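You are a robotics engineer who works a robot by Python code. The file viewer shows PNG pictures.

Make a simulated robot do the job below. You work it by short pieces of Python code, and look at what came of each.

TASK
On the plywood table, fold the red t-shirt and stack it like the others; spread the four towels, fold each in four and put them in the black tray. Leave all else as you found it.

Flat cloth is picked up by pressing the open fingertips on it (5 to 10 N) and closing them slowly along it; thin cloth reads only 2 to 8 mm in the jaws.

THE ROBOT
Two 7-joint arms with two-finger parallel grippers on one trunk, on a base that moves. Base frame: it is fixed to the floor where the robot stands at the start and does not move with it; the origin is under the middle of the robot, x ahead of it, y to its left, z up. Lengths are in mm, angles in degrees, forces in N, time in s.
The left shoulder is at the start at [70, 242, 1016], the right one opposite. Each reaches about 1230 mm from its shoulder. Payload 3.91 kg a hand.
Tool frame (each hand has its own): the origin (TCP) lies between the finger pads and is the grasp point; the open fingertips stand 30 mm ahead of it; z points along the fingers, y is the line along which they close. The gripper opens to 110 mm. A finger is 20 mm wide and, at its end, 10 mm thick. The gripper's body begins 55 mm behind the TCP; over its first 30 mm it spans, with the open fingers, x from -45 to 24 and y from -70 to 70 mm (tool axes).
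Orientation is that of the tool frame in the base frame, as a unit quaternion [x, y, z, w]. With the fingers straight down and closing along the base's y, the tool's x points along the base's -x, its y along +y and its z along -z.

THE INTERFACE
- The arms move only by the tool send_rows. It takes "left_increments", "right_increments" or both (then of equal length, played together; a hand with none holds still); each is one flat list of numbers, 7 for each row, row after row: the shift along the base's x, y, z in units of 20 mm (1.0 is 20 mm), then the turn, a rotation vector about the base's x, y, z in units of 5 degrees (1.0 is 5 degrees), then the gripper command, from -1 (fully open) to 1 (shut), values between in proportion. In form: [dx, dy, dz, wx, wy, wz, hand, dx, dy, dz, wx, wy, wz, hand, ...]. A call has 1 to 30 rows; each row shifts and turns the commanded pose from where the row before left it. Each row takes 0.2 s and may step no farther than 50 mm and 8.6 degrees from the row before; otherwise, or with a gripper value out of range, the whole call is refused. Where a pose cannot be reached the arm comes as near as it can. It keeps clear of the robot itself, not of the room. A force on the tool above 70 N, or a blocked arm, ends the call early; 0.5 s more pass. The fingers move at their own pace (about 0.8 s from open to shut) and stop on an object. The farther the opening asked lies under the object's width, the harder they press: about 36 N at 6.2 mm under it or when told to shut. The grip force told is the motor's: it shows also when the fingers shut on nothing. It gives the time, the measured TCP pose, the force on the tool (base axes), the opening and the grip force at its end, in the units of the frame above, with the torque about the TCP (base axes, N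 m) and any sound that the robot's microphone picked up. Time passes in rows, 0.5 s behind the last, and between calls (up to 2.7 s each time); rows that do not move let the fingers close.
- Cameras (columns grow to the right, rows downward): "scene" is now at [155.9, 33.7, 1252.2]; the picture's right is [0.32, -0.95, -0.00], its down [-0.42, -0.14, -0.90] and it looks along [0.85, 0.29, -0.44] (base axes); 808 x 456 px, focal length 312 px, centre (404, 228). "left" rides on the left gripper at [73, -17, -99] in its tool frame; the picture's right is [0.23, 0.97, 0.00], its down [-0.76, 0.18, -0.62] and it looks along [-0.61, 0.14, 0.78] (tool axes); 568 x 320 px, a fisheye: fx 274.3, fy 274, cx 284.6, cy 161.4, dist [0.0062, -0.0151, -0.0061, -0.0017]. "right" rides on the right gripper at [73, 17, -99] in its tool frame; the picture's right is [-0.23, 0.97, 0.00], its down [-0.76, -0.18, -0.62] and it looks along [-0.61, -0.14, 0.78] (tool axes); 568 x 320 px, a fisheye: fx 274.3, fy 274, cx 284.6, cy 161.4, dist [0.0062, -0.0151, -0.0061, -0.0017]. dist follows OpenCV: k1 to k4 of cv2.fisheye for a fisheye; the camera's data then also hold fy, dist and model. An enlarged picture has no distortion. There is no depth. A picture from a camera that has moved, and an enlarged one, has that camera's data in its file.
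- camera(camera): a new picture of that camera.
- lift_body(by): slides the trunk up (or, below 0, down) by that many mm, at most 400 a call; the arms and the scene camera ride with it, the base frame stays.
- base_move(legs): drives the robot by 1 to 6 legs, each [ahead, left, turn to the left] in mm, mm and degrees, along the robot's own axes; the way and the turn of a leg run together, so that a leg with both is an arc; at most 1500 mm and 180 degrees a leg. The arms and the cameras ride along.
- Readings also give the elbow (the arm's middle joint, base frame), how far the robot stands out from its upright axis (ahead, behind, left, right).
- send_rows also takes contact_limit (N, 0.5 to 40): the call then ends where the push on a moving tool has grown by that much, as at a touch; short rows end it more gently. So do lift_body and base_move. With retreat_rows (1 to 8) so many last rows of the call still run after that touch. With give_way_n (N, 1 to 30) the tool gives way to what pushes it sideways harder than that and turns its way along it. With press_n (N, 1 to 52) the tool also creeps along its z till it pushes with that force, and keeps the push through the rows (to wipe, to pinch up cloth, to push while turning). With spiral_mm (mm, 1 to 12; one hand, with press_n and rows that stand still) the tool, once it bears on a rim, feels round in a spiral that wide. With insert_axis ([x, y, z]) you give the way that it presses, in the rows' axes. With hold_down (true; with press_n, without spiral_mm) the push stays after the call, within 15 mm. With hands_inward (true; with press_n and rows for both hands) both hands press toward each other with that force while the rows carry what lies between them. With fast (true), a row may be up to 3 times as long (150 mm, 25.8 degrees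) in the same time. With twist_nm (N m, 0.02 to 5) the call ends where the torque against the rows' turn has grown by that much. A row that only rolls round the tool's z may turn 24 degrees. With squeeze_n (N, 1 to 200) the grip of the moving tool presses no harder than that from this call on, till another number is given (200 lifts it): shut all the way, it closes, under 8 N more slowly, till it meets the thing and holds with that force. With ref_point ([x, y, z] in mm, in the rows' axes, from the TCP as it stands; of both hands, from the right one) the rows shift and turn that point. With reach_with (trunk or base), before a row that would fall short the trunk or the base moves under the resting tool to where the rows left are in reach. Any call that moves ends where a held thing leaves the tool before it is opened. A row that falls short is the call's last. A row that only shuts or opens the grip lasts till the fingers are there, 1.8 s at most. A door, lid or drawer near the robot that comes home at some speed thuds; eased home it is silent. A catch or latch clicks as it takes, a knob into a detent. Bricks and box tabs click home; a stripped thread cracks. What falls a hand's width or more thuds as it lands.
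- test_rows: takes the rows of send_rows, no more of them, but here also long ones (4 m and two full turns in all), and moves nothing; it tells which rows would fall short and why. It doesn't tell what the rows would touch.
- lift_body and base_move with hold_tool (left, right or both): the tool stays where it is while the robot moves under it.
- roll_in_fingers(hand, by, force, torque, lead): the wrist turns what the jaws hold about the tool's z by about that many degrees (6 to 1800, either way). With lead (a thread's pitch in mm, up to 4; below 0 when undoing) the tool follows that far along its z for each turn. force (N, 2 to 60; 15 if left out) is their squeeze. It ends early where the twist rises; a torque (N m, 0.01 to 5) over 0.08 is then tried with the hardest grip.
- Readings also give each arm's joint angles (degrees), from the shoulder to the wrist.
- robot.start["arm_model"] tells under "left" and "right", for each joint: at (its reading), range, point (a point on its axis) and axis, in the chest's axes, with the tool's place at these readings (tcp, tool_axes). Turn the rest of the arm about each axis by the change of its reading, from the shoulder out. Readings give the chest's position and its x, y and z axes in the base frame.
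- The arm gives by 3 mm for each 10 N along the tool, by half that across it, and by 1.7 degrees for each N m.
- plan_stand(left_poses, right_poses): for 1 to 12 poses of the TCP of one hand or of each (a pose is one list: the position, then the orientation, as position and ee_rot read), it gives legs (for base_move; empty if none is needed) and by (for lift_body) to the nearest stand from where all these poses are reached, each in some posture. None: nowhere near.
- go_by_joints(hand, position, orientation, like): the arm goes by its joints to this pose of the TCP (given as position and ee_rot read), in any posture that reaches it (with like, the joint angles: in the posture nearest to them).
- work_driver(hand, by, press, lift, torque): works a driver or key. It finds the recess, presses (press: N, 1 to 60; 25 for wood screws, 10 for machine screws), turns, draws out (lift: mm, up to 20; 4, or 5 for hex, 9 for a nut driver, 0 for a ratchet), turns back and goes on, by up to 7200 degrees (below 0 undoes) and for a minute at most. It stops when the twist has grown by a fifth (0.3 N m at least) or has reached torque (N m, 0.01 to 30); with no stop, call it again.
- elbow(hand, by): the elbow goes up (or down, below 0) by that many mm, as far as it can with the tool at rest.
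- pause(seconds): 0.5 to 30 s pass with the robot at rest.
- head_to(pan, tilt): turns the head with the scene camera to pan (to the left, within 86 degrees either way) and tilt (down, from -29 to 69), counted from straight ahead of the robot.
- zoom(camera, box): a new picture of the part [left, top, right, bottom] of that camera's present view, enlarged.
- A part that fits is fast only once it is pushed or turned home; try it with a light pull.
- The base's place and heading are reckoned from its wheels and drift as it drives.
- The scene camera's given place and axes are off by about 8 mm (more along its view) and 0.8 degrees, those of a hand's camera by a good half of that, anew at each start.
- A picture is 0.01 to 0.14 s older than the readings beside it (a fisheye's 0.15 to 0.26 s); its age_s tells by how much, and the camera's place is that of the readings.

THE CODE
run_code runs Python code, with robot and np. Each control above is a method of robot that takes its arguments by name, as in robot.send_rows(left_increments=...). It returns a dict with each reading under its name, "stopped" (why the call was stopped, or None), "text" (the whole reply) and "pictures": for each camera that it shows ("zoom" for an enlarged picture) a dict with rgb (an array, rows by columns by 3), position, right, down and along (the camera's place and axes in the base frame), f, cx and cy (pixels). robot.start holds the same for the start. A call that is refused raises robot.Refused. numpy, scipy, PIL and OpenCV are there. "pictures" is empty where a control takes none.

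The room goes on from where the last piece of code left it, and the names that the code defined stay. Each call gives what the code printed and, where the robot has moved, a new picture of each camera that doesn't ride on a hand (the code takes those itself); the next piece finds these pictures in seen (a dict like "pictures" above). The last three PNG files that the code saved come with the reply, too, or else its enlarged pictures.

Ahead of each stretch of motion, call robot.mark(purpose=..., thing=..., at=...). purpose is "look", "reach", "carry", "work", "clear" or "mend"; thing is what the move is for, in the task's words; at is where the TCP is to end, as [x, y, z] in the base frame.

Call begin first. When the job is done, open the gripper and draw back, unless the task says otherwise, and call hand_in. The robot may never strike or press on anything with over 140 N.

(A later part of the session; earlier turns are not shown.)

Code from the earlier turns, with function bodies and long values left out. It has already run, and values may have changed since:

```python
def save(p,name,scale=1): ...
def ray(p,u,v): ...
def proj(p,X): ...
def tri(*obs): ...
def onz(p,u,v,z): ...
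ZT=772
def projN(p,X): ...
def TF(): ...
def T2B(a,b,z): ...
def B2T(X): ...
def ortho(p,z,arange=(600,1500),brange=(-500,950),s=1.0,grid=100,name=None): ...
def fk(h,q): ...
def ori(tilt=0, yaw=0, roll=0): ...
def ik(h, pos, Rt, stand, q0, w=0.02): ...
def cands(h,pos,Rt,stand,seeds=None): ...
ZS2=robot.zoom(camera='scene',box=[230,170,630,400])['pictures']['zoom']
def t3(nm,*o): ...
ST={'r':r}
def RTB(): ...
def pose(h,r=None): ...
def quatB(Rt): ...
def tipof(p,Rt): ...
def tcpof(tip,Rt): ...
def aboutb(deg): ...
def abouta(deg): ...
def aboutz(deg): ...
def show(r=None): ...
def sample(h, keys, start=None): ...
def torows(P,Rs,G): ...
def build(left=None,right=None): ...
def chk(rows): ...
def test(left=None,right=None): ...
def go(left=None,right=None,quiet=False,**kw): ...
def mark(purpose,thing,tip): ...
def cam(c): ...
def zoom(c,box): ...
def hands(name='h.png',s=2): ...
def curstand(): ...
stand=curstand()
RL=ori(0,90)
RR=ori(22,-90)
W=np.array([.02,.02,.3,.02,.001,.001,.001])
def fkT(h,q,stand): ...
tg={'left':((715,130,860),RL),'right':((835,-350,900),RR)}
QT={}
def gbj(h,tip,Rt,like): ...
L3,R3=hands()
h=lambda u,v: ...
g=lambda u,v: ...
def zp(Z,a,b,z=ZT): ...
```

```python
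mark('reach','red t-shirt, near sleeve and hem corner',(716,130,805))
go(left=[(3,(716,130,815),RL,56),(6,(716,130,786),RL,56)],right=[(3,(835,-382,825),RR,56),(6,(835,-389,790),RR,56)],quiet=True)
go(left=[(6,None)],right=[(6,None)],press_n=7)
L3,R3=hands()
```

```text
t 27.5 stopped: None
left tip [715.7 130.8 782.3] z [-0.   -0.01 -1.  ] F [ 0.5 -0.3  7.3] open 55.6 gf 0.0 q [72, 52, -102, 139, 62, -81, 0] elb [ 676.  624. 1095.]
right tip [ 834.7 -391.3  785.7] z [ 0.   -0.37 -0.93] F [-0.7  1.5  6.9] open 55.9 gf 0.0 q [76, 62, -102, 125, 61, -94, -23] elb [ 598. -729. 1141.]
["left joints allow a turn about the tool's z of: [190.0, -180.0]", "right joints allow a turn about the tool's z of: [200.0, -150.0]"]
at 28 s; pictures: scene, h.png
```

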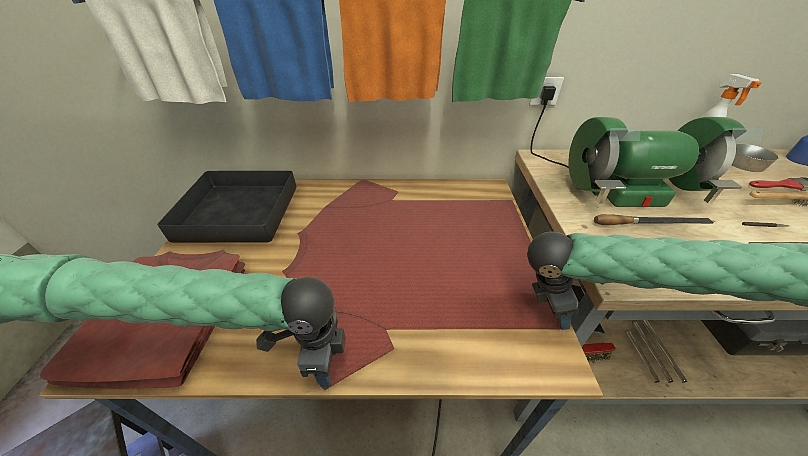

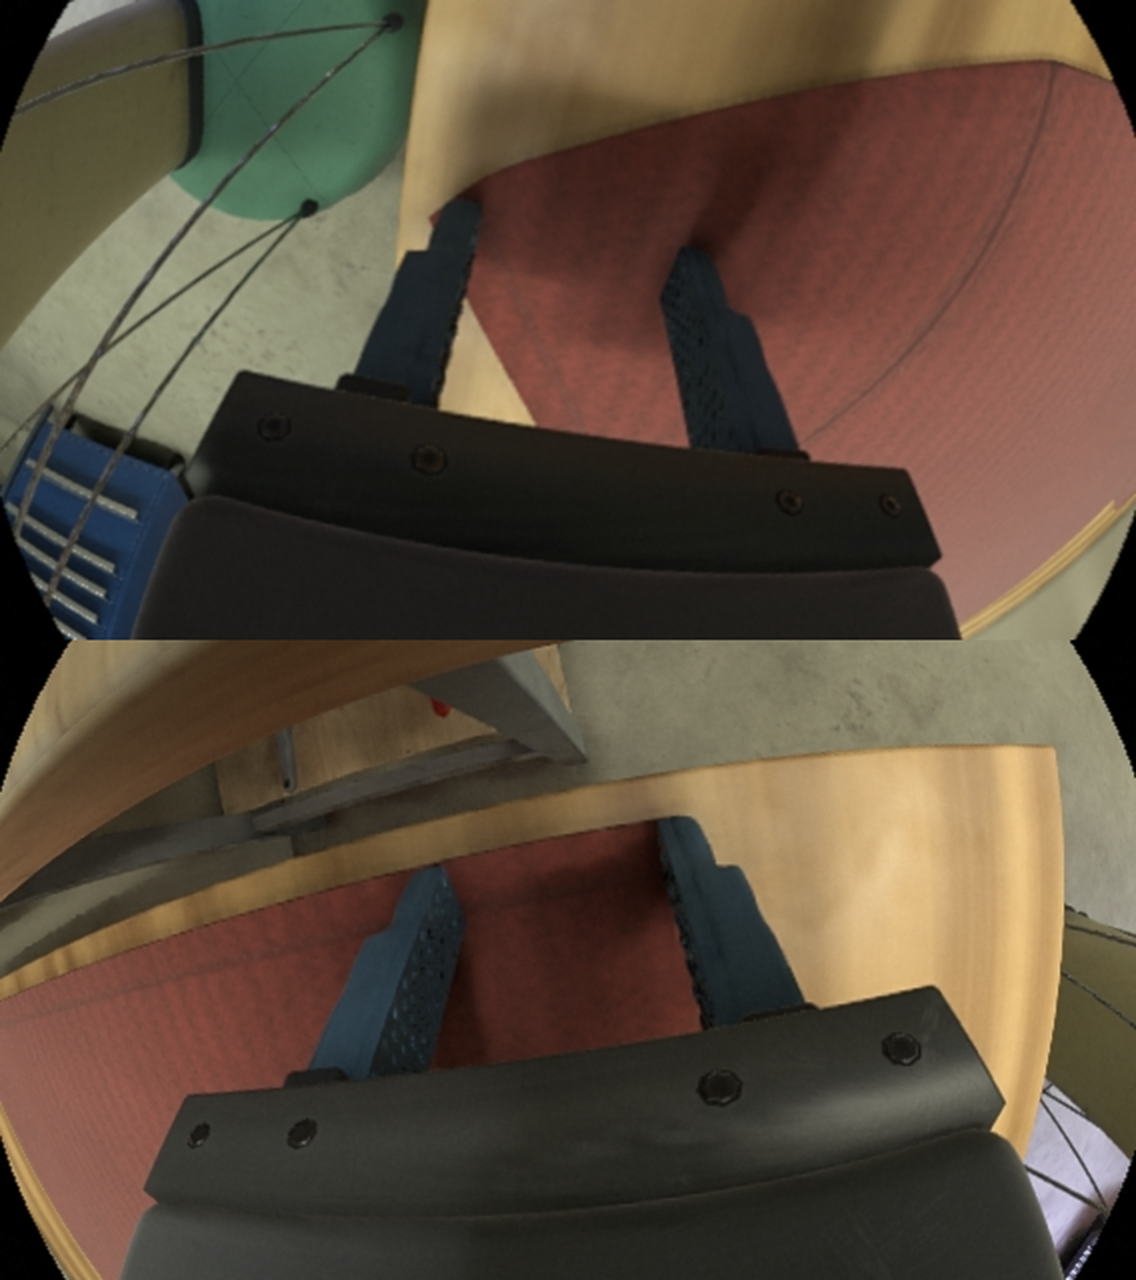

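```python
def tip(h): return tipof(*pose(h))
mark('work','red t-shirt, pinch the near side',(742,130,812))
tl,tr=tip('left'),tip('right')
go(left=[(8,tl+[26,0,0],None,0),(10,None)],right=[(8,tr+[26,0,0],None,0),(10,None)],press_n=7)
L3,R3=hands()
```

```text
t 34.5 stopped: None
left tip [742.3 130.5 782.3] z [-0.   -0.01 -1.  ] F [-0.5 -1.   7.4] open 3.4 gf 35.8 q [72, 52, -101, 136, 64, -81, -3] elb [ 681.  621. 1098.]
right tip [ 860.3 -391.7  785.9] z [-0.   -0.37 -0.93] F [-0.6  1.3  7.1] open 6.0 gf 4.3 q [76, 61, -101, 122, 62, -94, -25] elb [ 610. -722. 1140.]
["left joints allow a turn about the tool's z of: [180.0, -180.0]", "right joints allow a turn about the tool's z of: [200.0, -150.0]"]
at 35 s; pictures: scene, h.png
```

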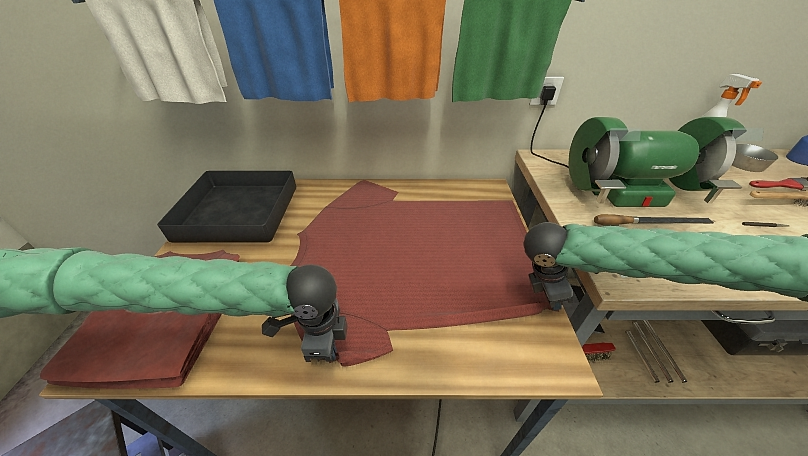

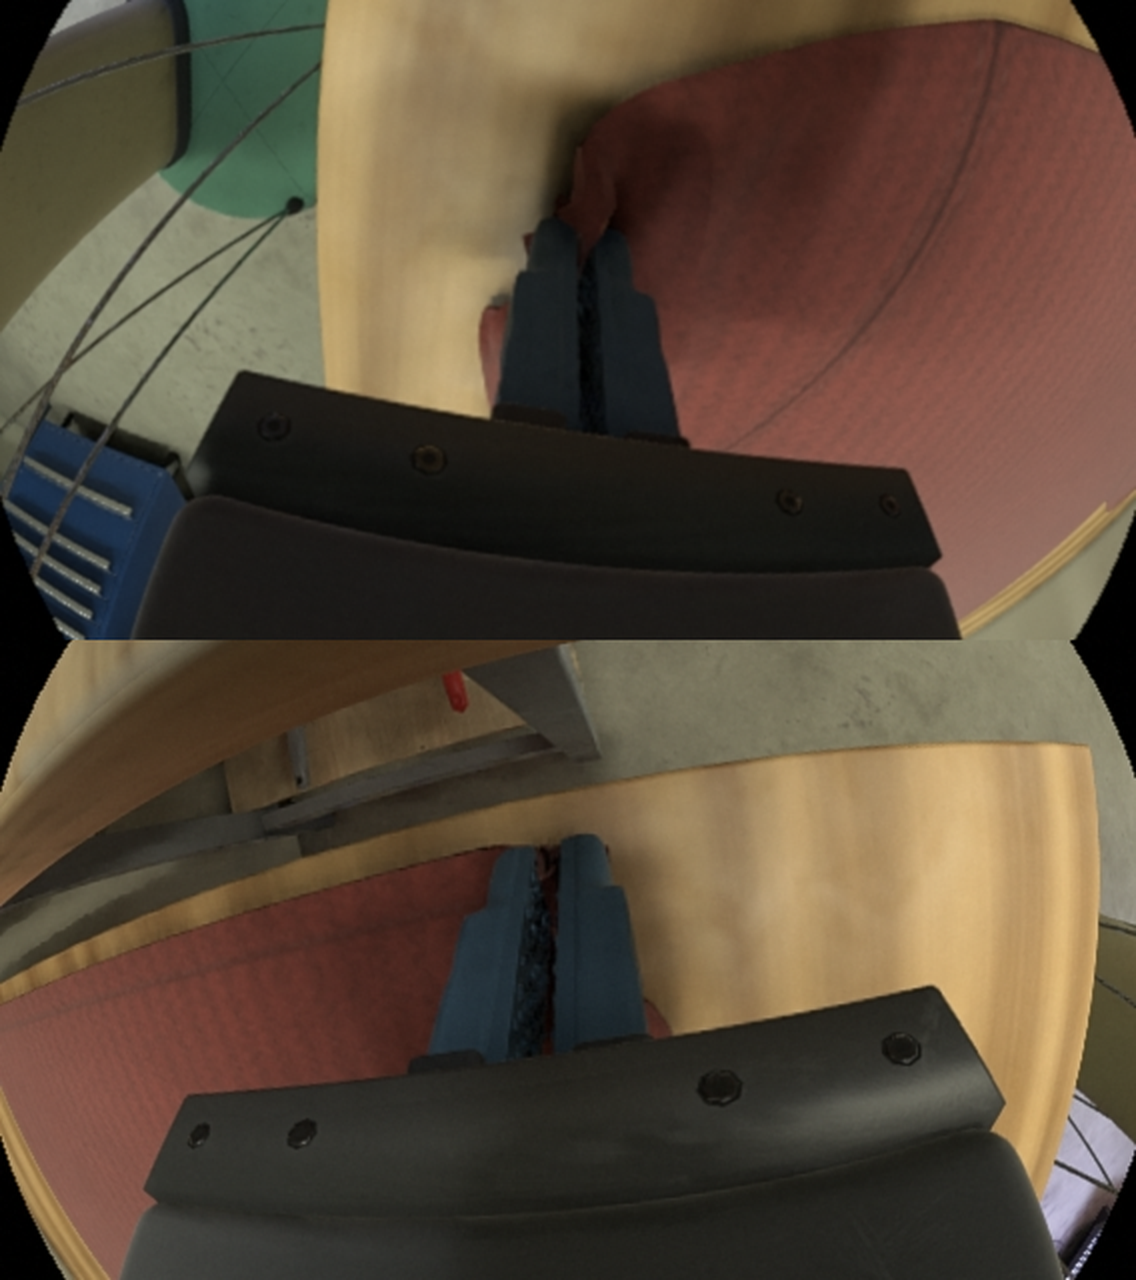

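```python
def arc(h,fold,R0,rot,ths,n0,step,hs=0.92,z0=None,p0=None,db=0):
    p0=tip(h) if p0 is None else np.array(p0,float);z0=p0[2] if z0 is None else z0;d=fold-p0[0];ks=[]
    for i,t in enumerate(ths):
        ks.append((n0+step*(i+1),(fold-d*np.cos(np.radians(t)),p0[1]+db*t/180,z0+abs(d)*hs*np.sin(np.radians(t))),aboutb(rot*t/180)@R0))
    return ks
P0L,P0R=tip('left'),tip('right')
mark('work','red t-shirt, fold the near side in',(944,130,970))
go(left=arc('left',914,RL,-35,[25,50,75,100],0,3),right=arc('right',914,RR,-35,[25,50,75,100],0,3,hs=1.0))
L3,R3=hands()
save(zoom('scene',[250,170,620,400]),'a.png',1.5)
```

```text
t 38.1 stopped: None
left tip [944.3 131.  934.6] z [-0.33  0.   -0.94] F [-0.3 -0.1  0.1] open 3.4 gf 36.3 q [84, 44, -90, 107, 102, -96, -25] elb [ 753.  563. 1174.]
right tip [ 923.7 -391.7  834.9] z [-0.31 -0.37 -0.88] F [0.1 0.2 0. ] open 3.6 gf 36.2 q [81, 54, -98, 107, 82, -105, -39] elb [ 670. -682. 1156.]
["left joints allow a turn about the tool's z of: [140.0, -200.0]", "right joints allow a turn about the tool's z of: [210.0, -130.0]"]
at 38 s; pictures: scene, h.png, a.png
```

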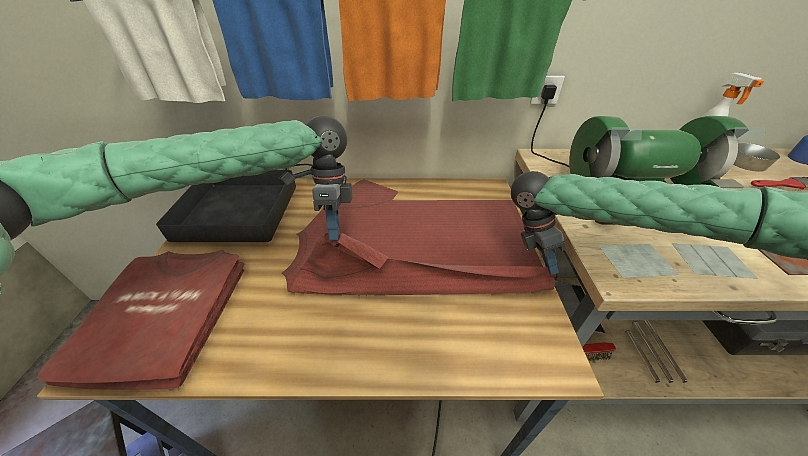

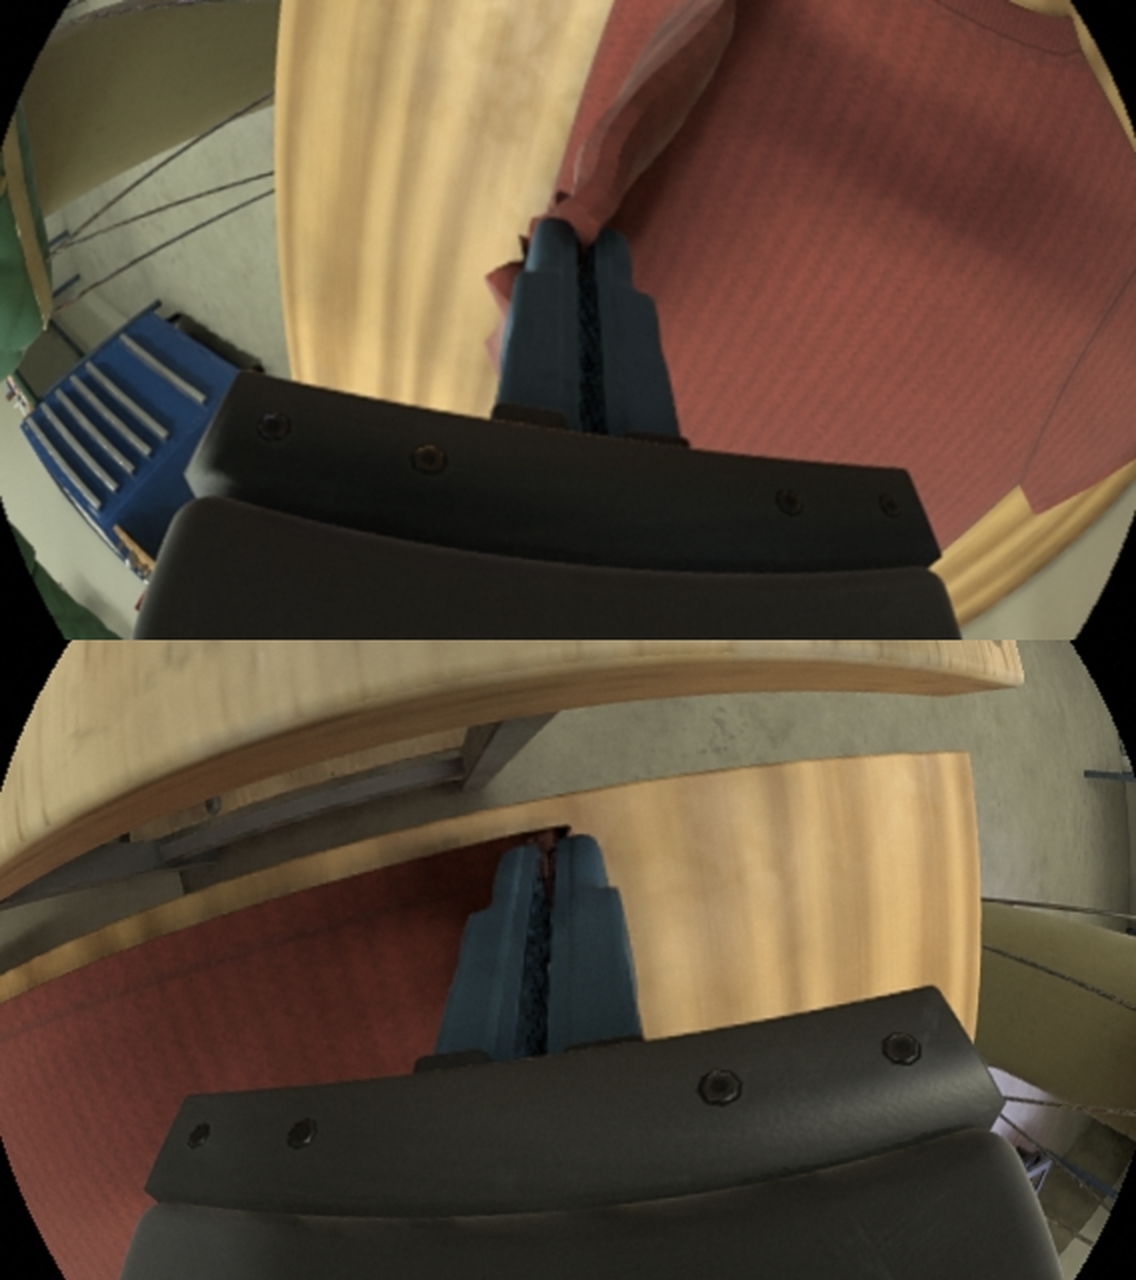

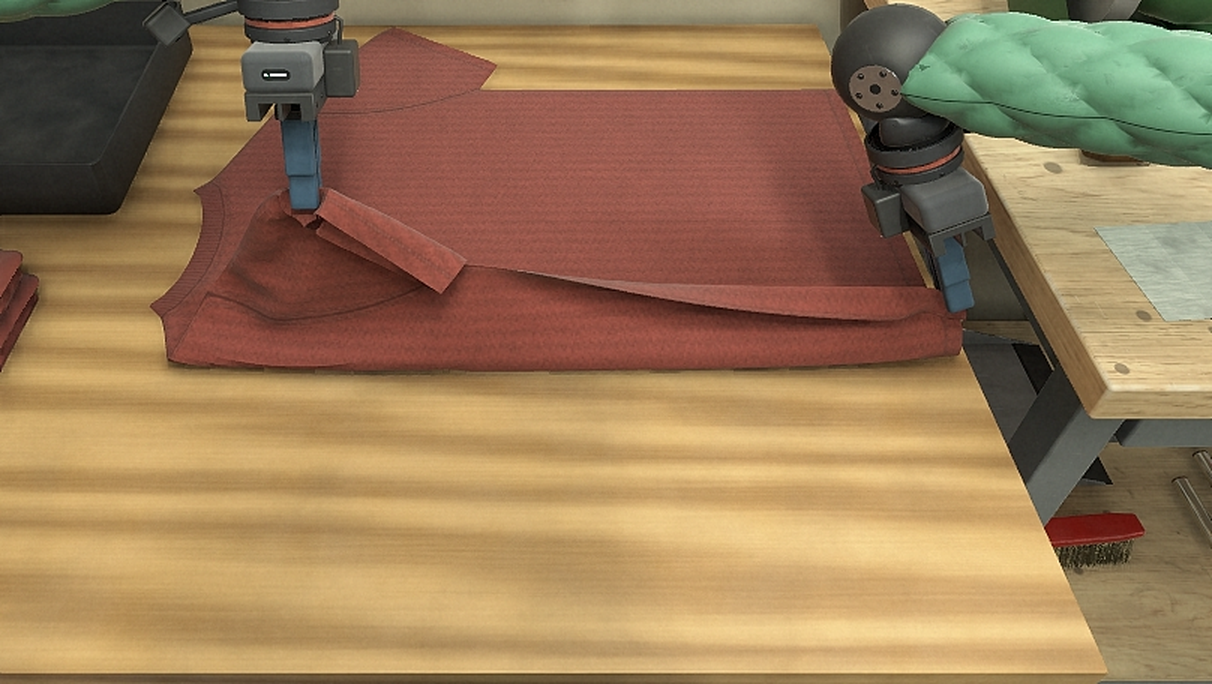

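```python
mark('work','red t-shirt, fold the near side in',(1095,130,828))
go(left=[(3,(1008,130,912),aboutb(-25)@RL),(6,(1058,130,858),aboutb(-31)@RL),(9,(1080,130,803),aboutb(-35)@RL)],
   right=[(3,(944,-391,829),aboutb(-25)@RR),(6,(959,-391,817),aboutb(-31)@RR),(9,(966,-391,805),aboutb(-33)@RR)])
L3,R3=hands()
Z=zoom('scene',[250,170,620,400]);save(Z,'a.png',1.5)
ZT=779
ortho(Z,783,arange=(750,1460),brange=(-480,380),s=1.4,name='b.png')
```

```text
t 41.3 stopped: None
left tip [1080.   130.   802.7] z [-0.57 -0.   -0.82] F [ 0.  -0.2  0.4] open 3.4 gf 36.3 q [77, 28, -93, 70, 106, -103, -46] elb [ 818.  441. 1107.]
right tip [ 966.6 -392.1  805.4] z [-0.5  -0.38 -0.78] F [-0.3  0.1  0. ] open 3.6 gf 35.7 q [88, 45, -112, 93, 94, -104, -49] elb [ 734. -625. 1188.]
["left joints allow a turn about the tool's z of: [120.0, -230.0]", "right joints allow a turn about the tool's z of: [220.0, -120.0]"]
at 42 s; pictures: scene, h.png, a.png, b.png
```

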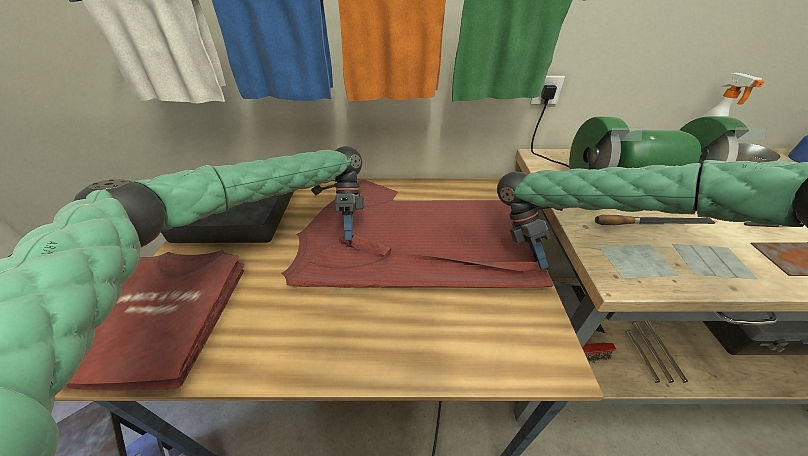

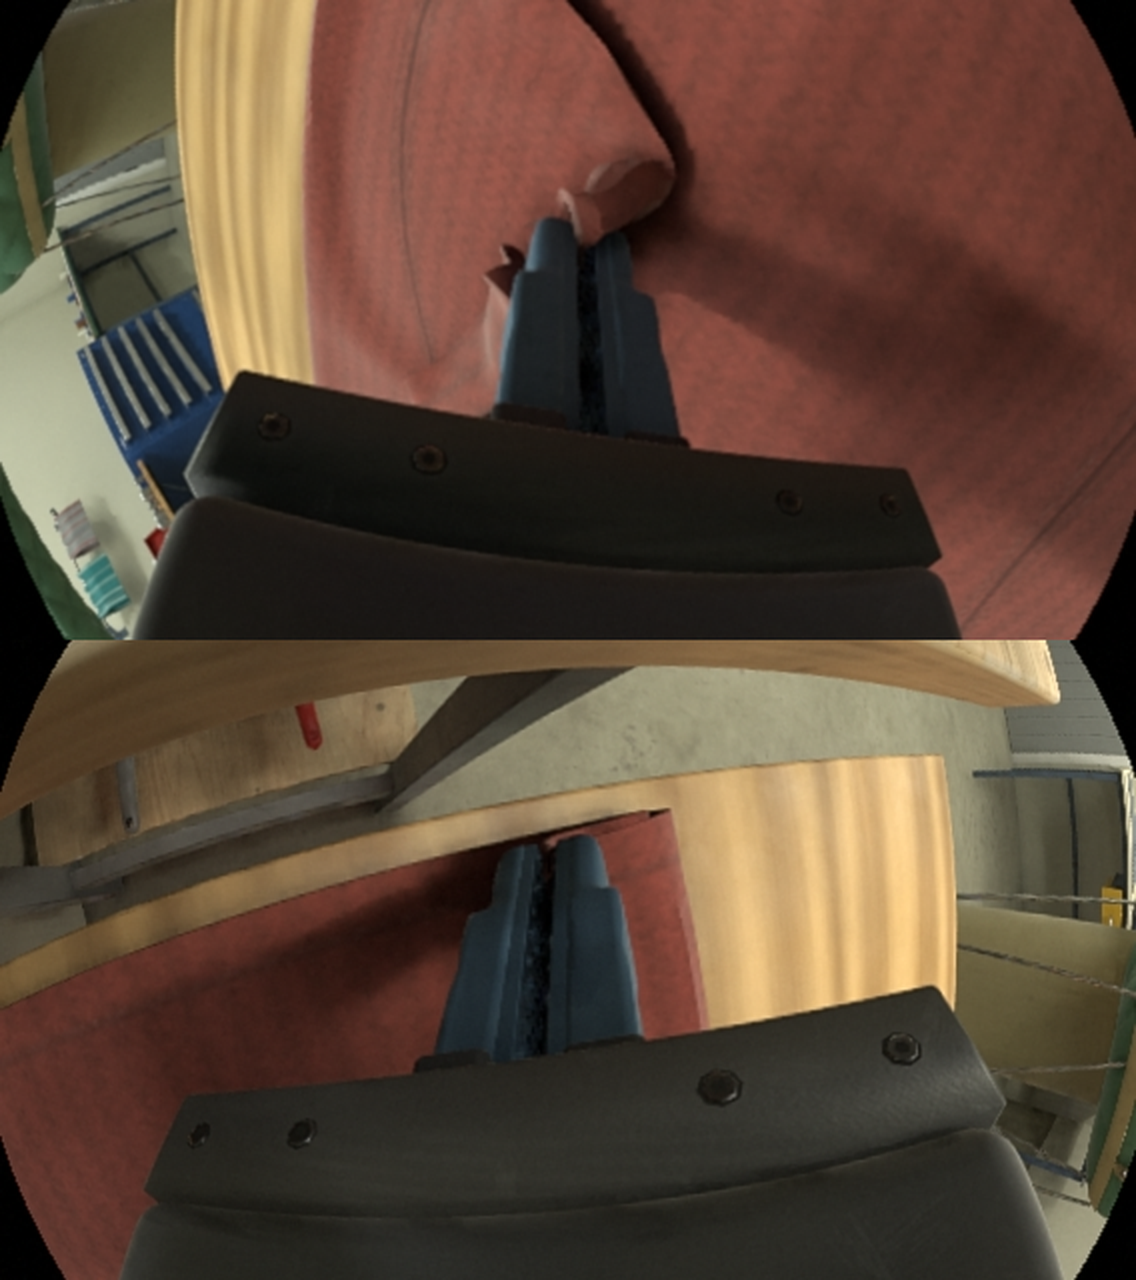

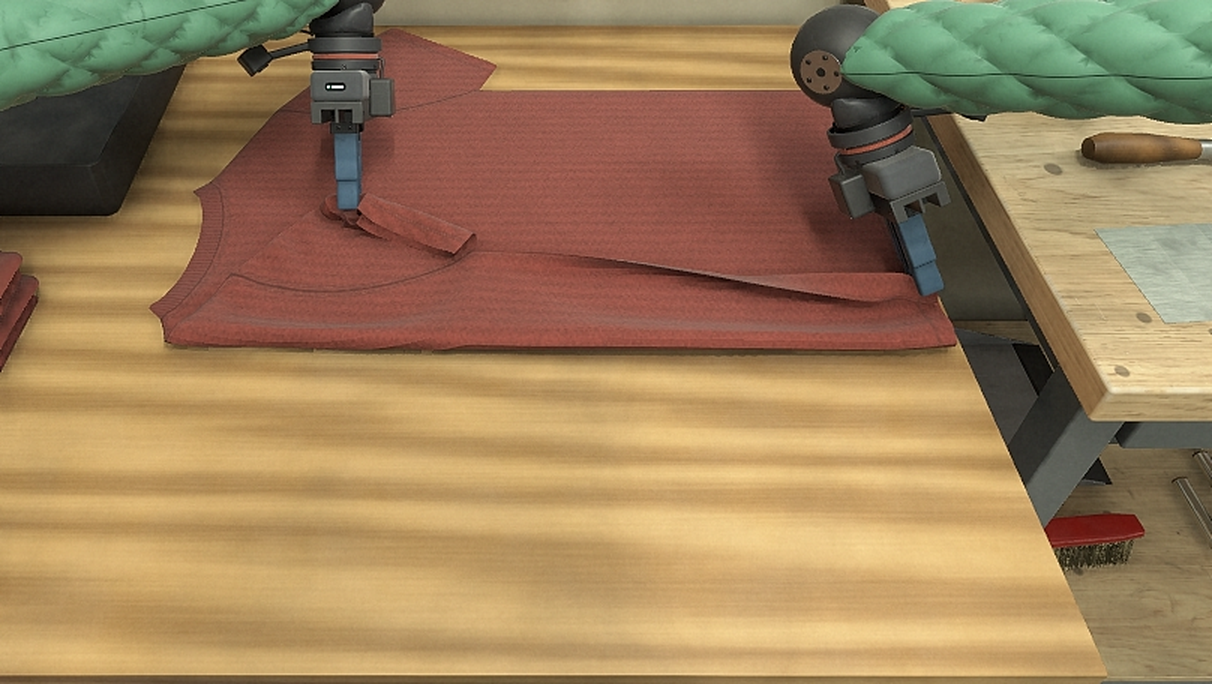

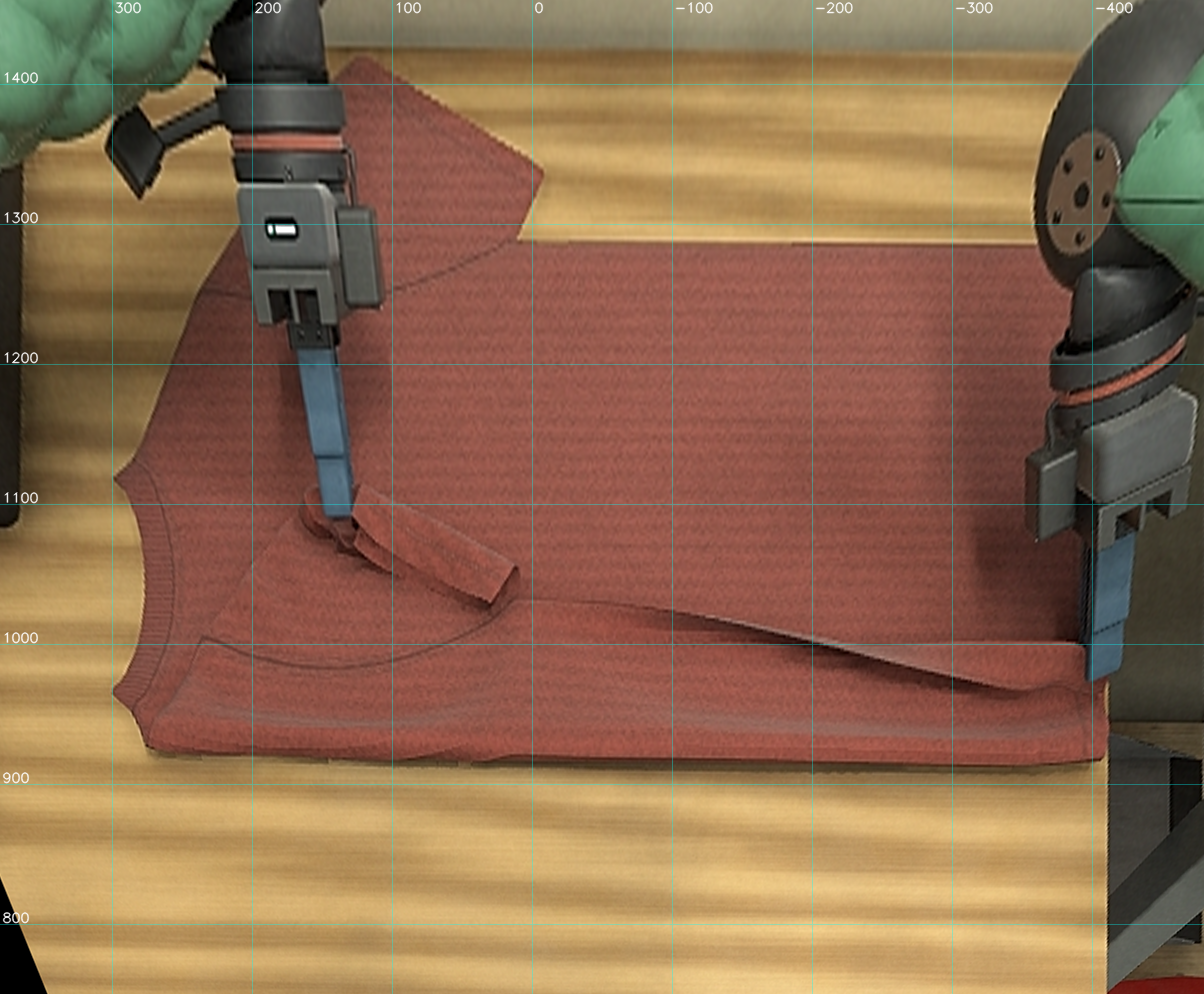

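```python
mark('clear','red t-shirt, near side',(1180,130,870))
go(left=[(2,(1084,130,803),aboutb(-32)@RL,26),(5,(1120,130,799),aboutb(-15)@RL,36),(7,(1152,130,803),aboutb(-5)@RL,44),(10,(1185,128,845),RL,50)],
   right=[(2,(970,-391,806),aboutb(-30)@RR,26),(5,(1005,-390,802),aboutb(-15)@RR,36),(7,(1037,-390,806),aboutb(-5)@RR,44),(10,(1090,-385,845),RR,50)])
L3,R3=hands()
Z=zoom('scene',[250,170,620,400]);save(Z,'a.png',1.5)
```

```text
t 45.2 stopped: None
left tip [1184.3  128.2  845.7] z [ 0. -0. -1.] F [-0.1  0.1  0.1] open 51.2 gf 0.1 q [82, 32, -93, 78, 84, -82, -42] elb [ 812.  469. 1149.]
right tip [1089.5 -384.3  845. ] z [-0.   -0.38 -0.92] F [-0.   0.5  0. ] open 50.4 gf 0.0 q [91, 45, -109, 94, 74, -89, -39] elb [ 733. -627. 1213.]
["left joints allow a turn about the tool's z of: [120.0, -210.0]", "right joints allow a turn about the tool's z of: [220.0, -130.0]"]
at 45 s; pictures: scene, h.png, a.png
```

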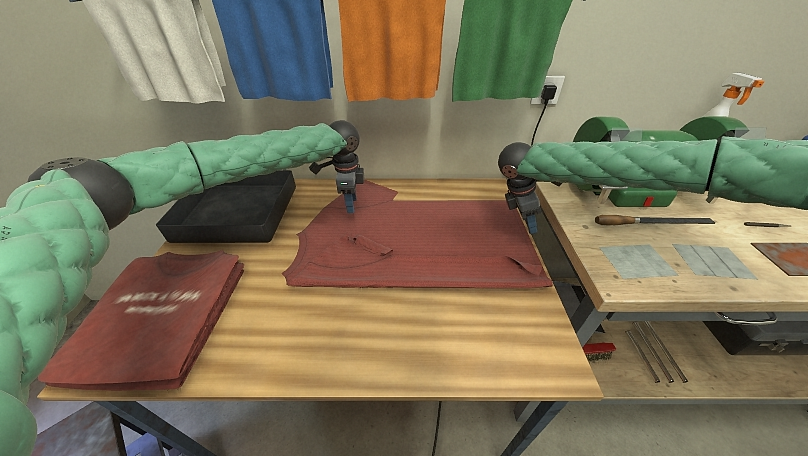

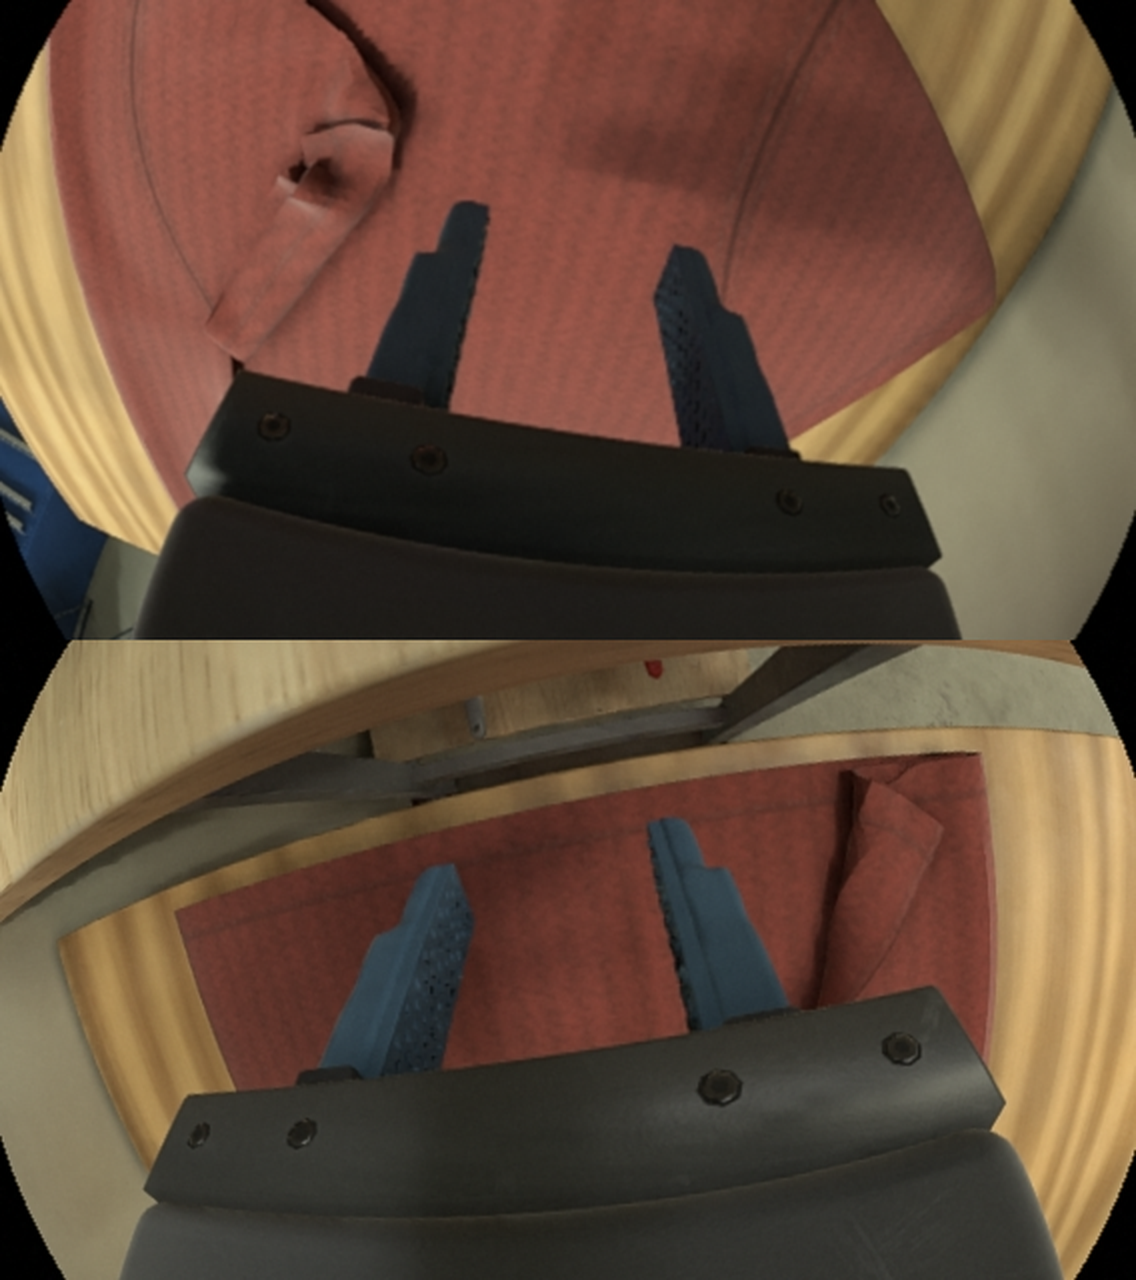

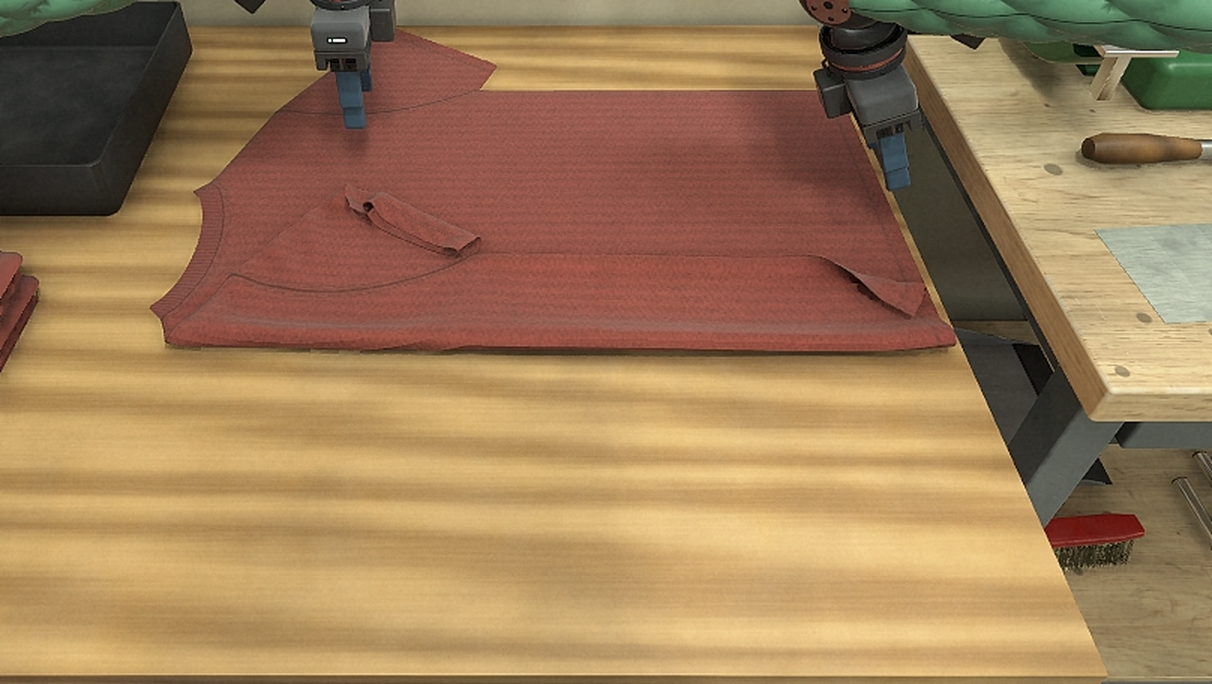

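```python
ortho(R3,786,arange=(880,1340),brange=(-450,-200),s=2,grid=50,name='a.png')
ortho(L3,786,arange=(880,1460),brange=(-60,320),s=2,grid=50,name='b.png')
Z=zoom('scene',[470,235,570,292]);Zb=zoom('scene',[320,220,420,277]);save({'rgb':np.vstack([Z['rgb'],Zb['rgb']])},'c.png',1.3)
```

```text
at 45 s; pictures: a.png, b.png, c.png
```

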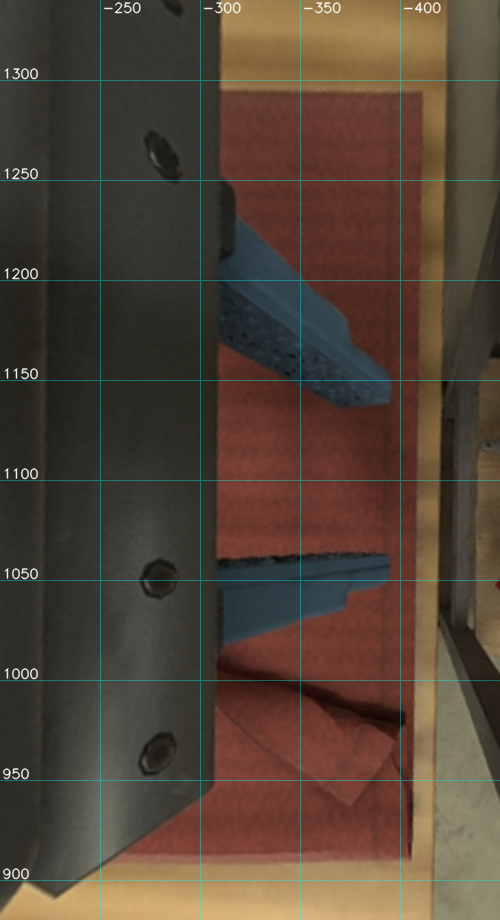

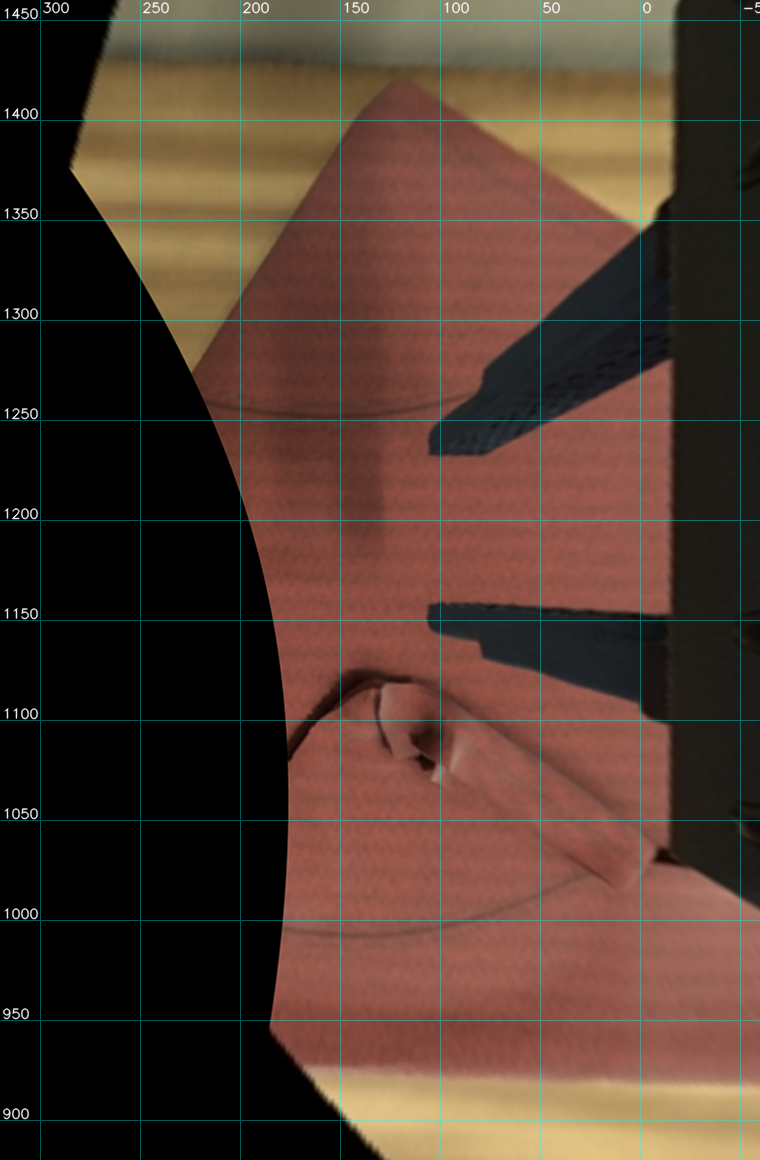

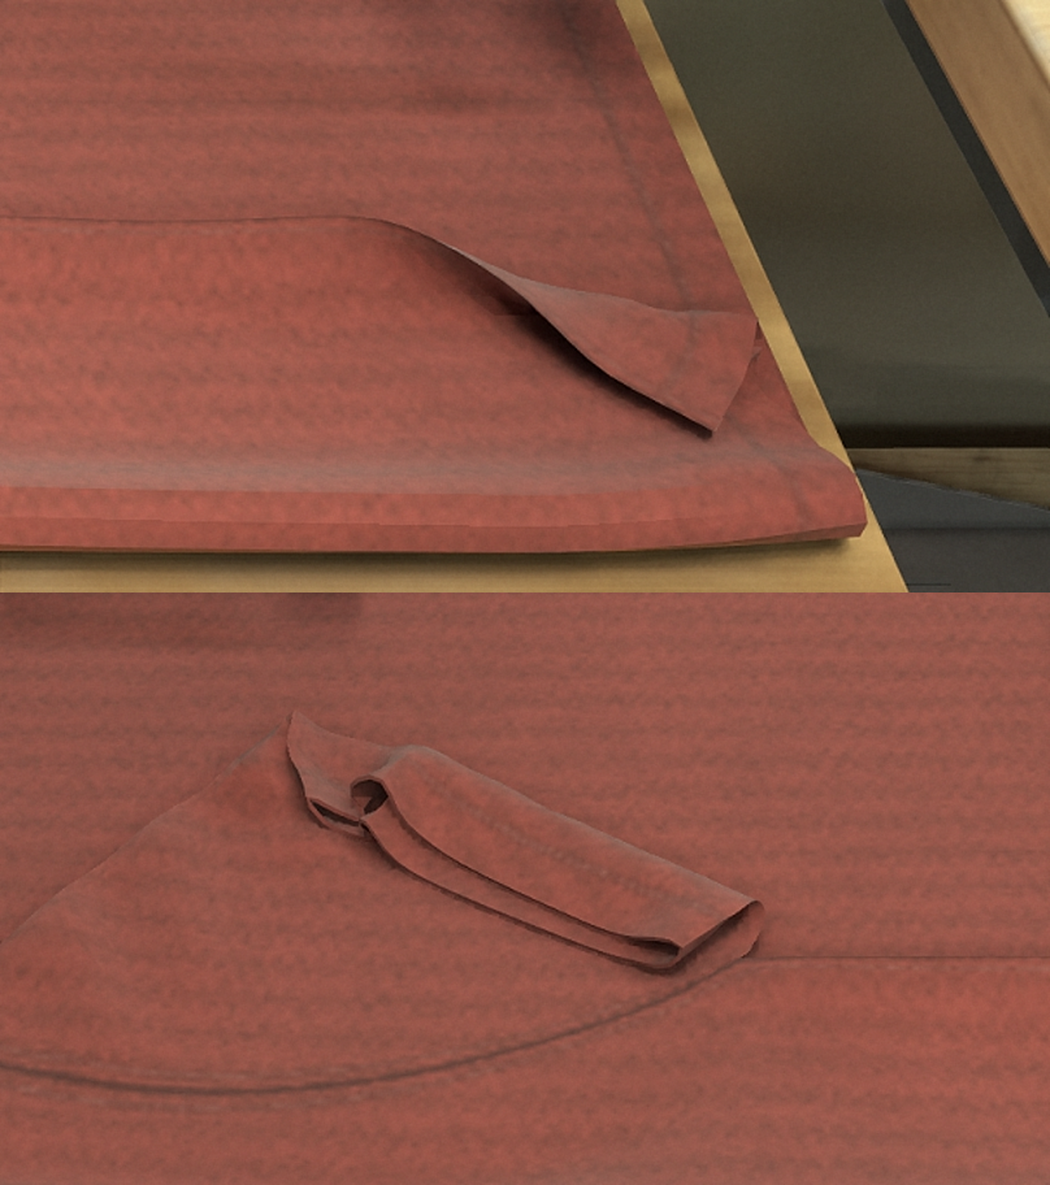

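```python
RL2=ori(0,147)
mark('mend','red t-shirt, smooth the cuff and hem corner',(1170,10,870))
kl=[(4,(1070,85,840),ori(0,120),60),(7,(1028,68,812),RL2,60),(9,(1029,67,789),RL2,60),(13,(1072,39,789),RL2,60),(17,(1115,11,790),RL2,60),(20,(1165,10,840),RL2,50)]
kr=[(4,(990,-350,840),RR,15),(7,(950,-338,816),RR,0),(9,(951,-338,791.5),RR,0),(13,(997,-354,791.5),RR,0),(17,(1043,-372,792),RR,0),(20,(1110,-380,835),RR,20)]
test(kl,kr)
go(kl,kr)
L3,R3=hands()
Z=zoom('scene',[250,170,620,400]);save(Z,'a.png',1.5)
```

```text
left 20 rows, max step 37.5 max turn 9.0
right 20 rows, max step 32.9 max turn 0.1
every row is in reach
left 20 rows, max step 37.5 max turn 9.0
right 20 rows, max step 32.9 max turn 0.1
Traceback (most recent call last):
  File "code24", line 7, in <module>
    go(kl,kr)
    ~~^^^^^^^
  File "code14", line 55, in go
    assert np.linalg.norm(v[:,:3],axis=1).max()*20<=50 and np.linalg.norm(v[:,3:6],axis=1).max()*5<=8.6,(h,chk(rows))
           ^^^^^^^^^^^^^^^^^^^^^^^^^^^^^^^^^^^^^^^^^^^^^^^^^^^^^^^^^^^^^^^^^^^^^^^^^^^^^^^^^^^^^^^^^^^^
AssertionError: ('left', None)
at 45 s; pictures: scene
```

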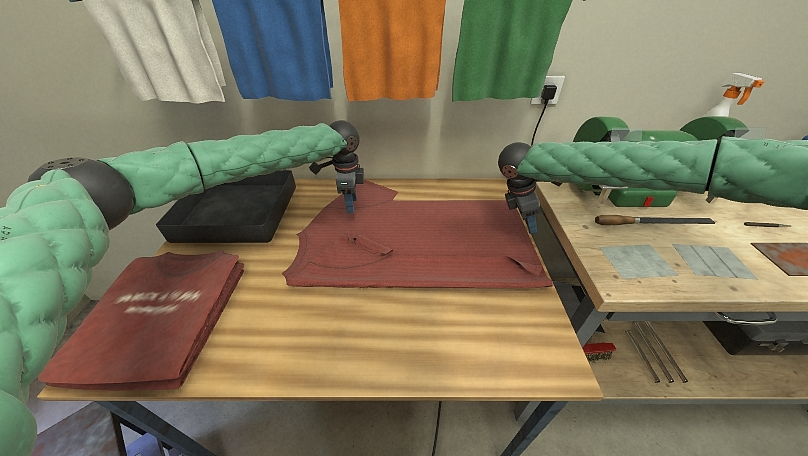

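```python
kl[0]=(4,(1070,85,840),ori(0,123),60)
go(kl,kr)
L3,R3=hands()
Z=zoom('scene',[250,170,620,400]);save(Z,'a.png',1.5)
```

```text
t 49.9 stopped: None
left tip [1164.8   10.   840.2] z [-0.  0. -1.] F [-0.2  0.1  0. ] open 50.2 gf 0.1 q [80, 24, -91, 78, 82, -83, 22] elb [ 840.  398. 1131.]
right tip [1110.  -380.5  835.1] z [ 0.   -0.37 -0.93] F [0.1 0.5 0.1] open 20.0 gf 0.1 q [90, 44, -108, 90, 75, -88, -41] elb [ 744. -616. 1206.]
["left joints allow a turn about the tool's z of: [190.0, -150.0]", "right joints allow a turn about the tool's z of: [220.0, -130.0]"]
at 50 s; pictures: scene, h.png, a.png
```

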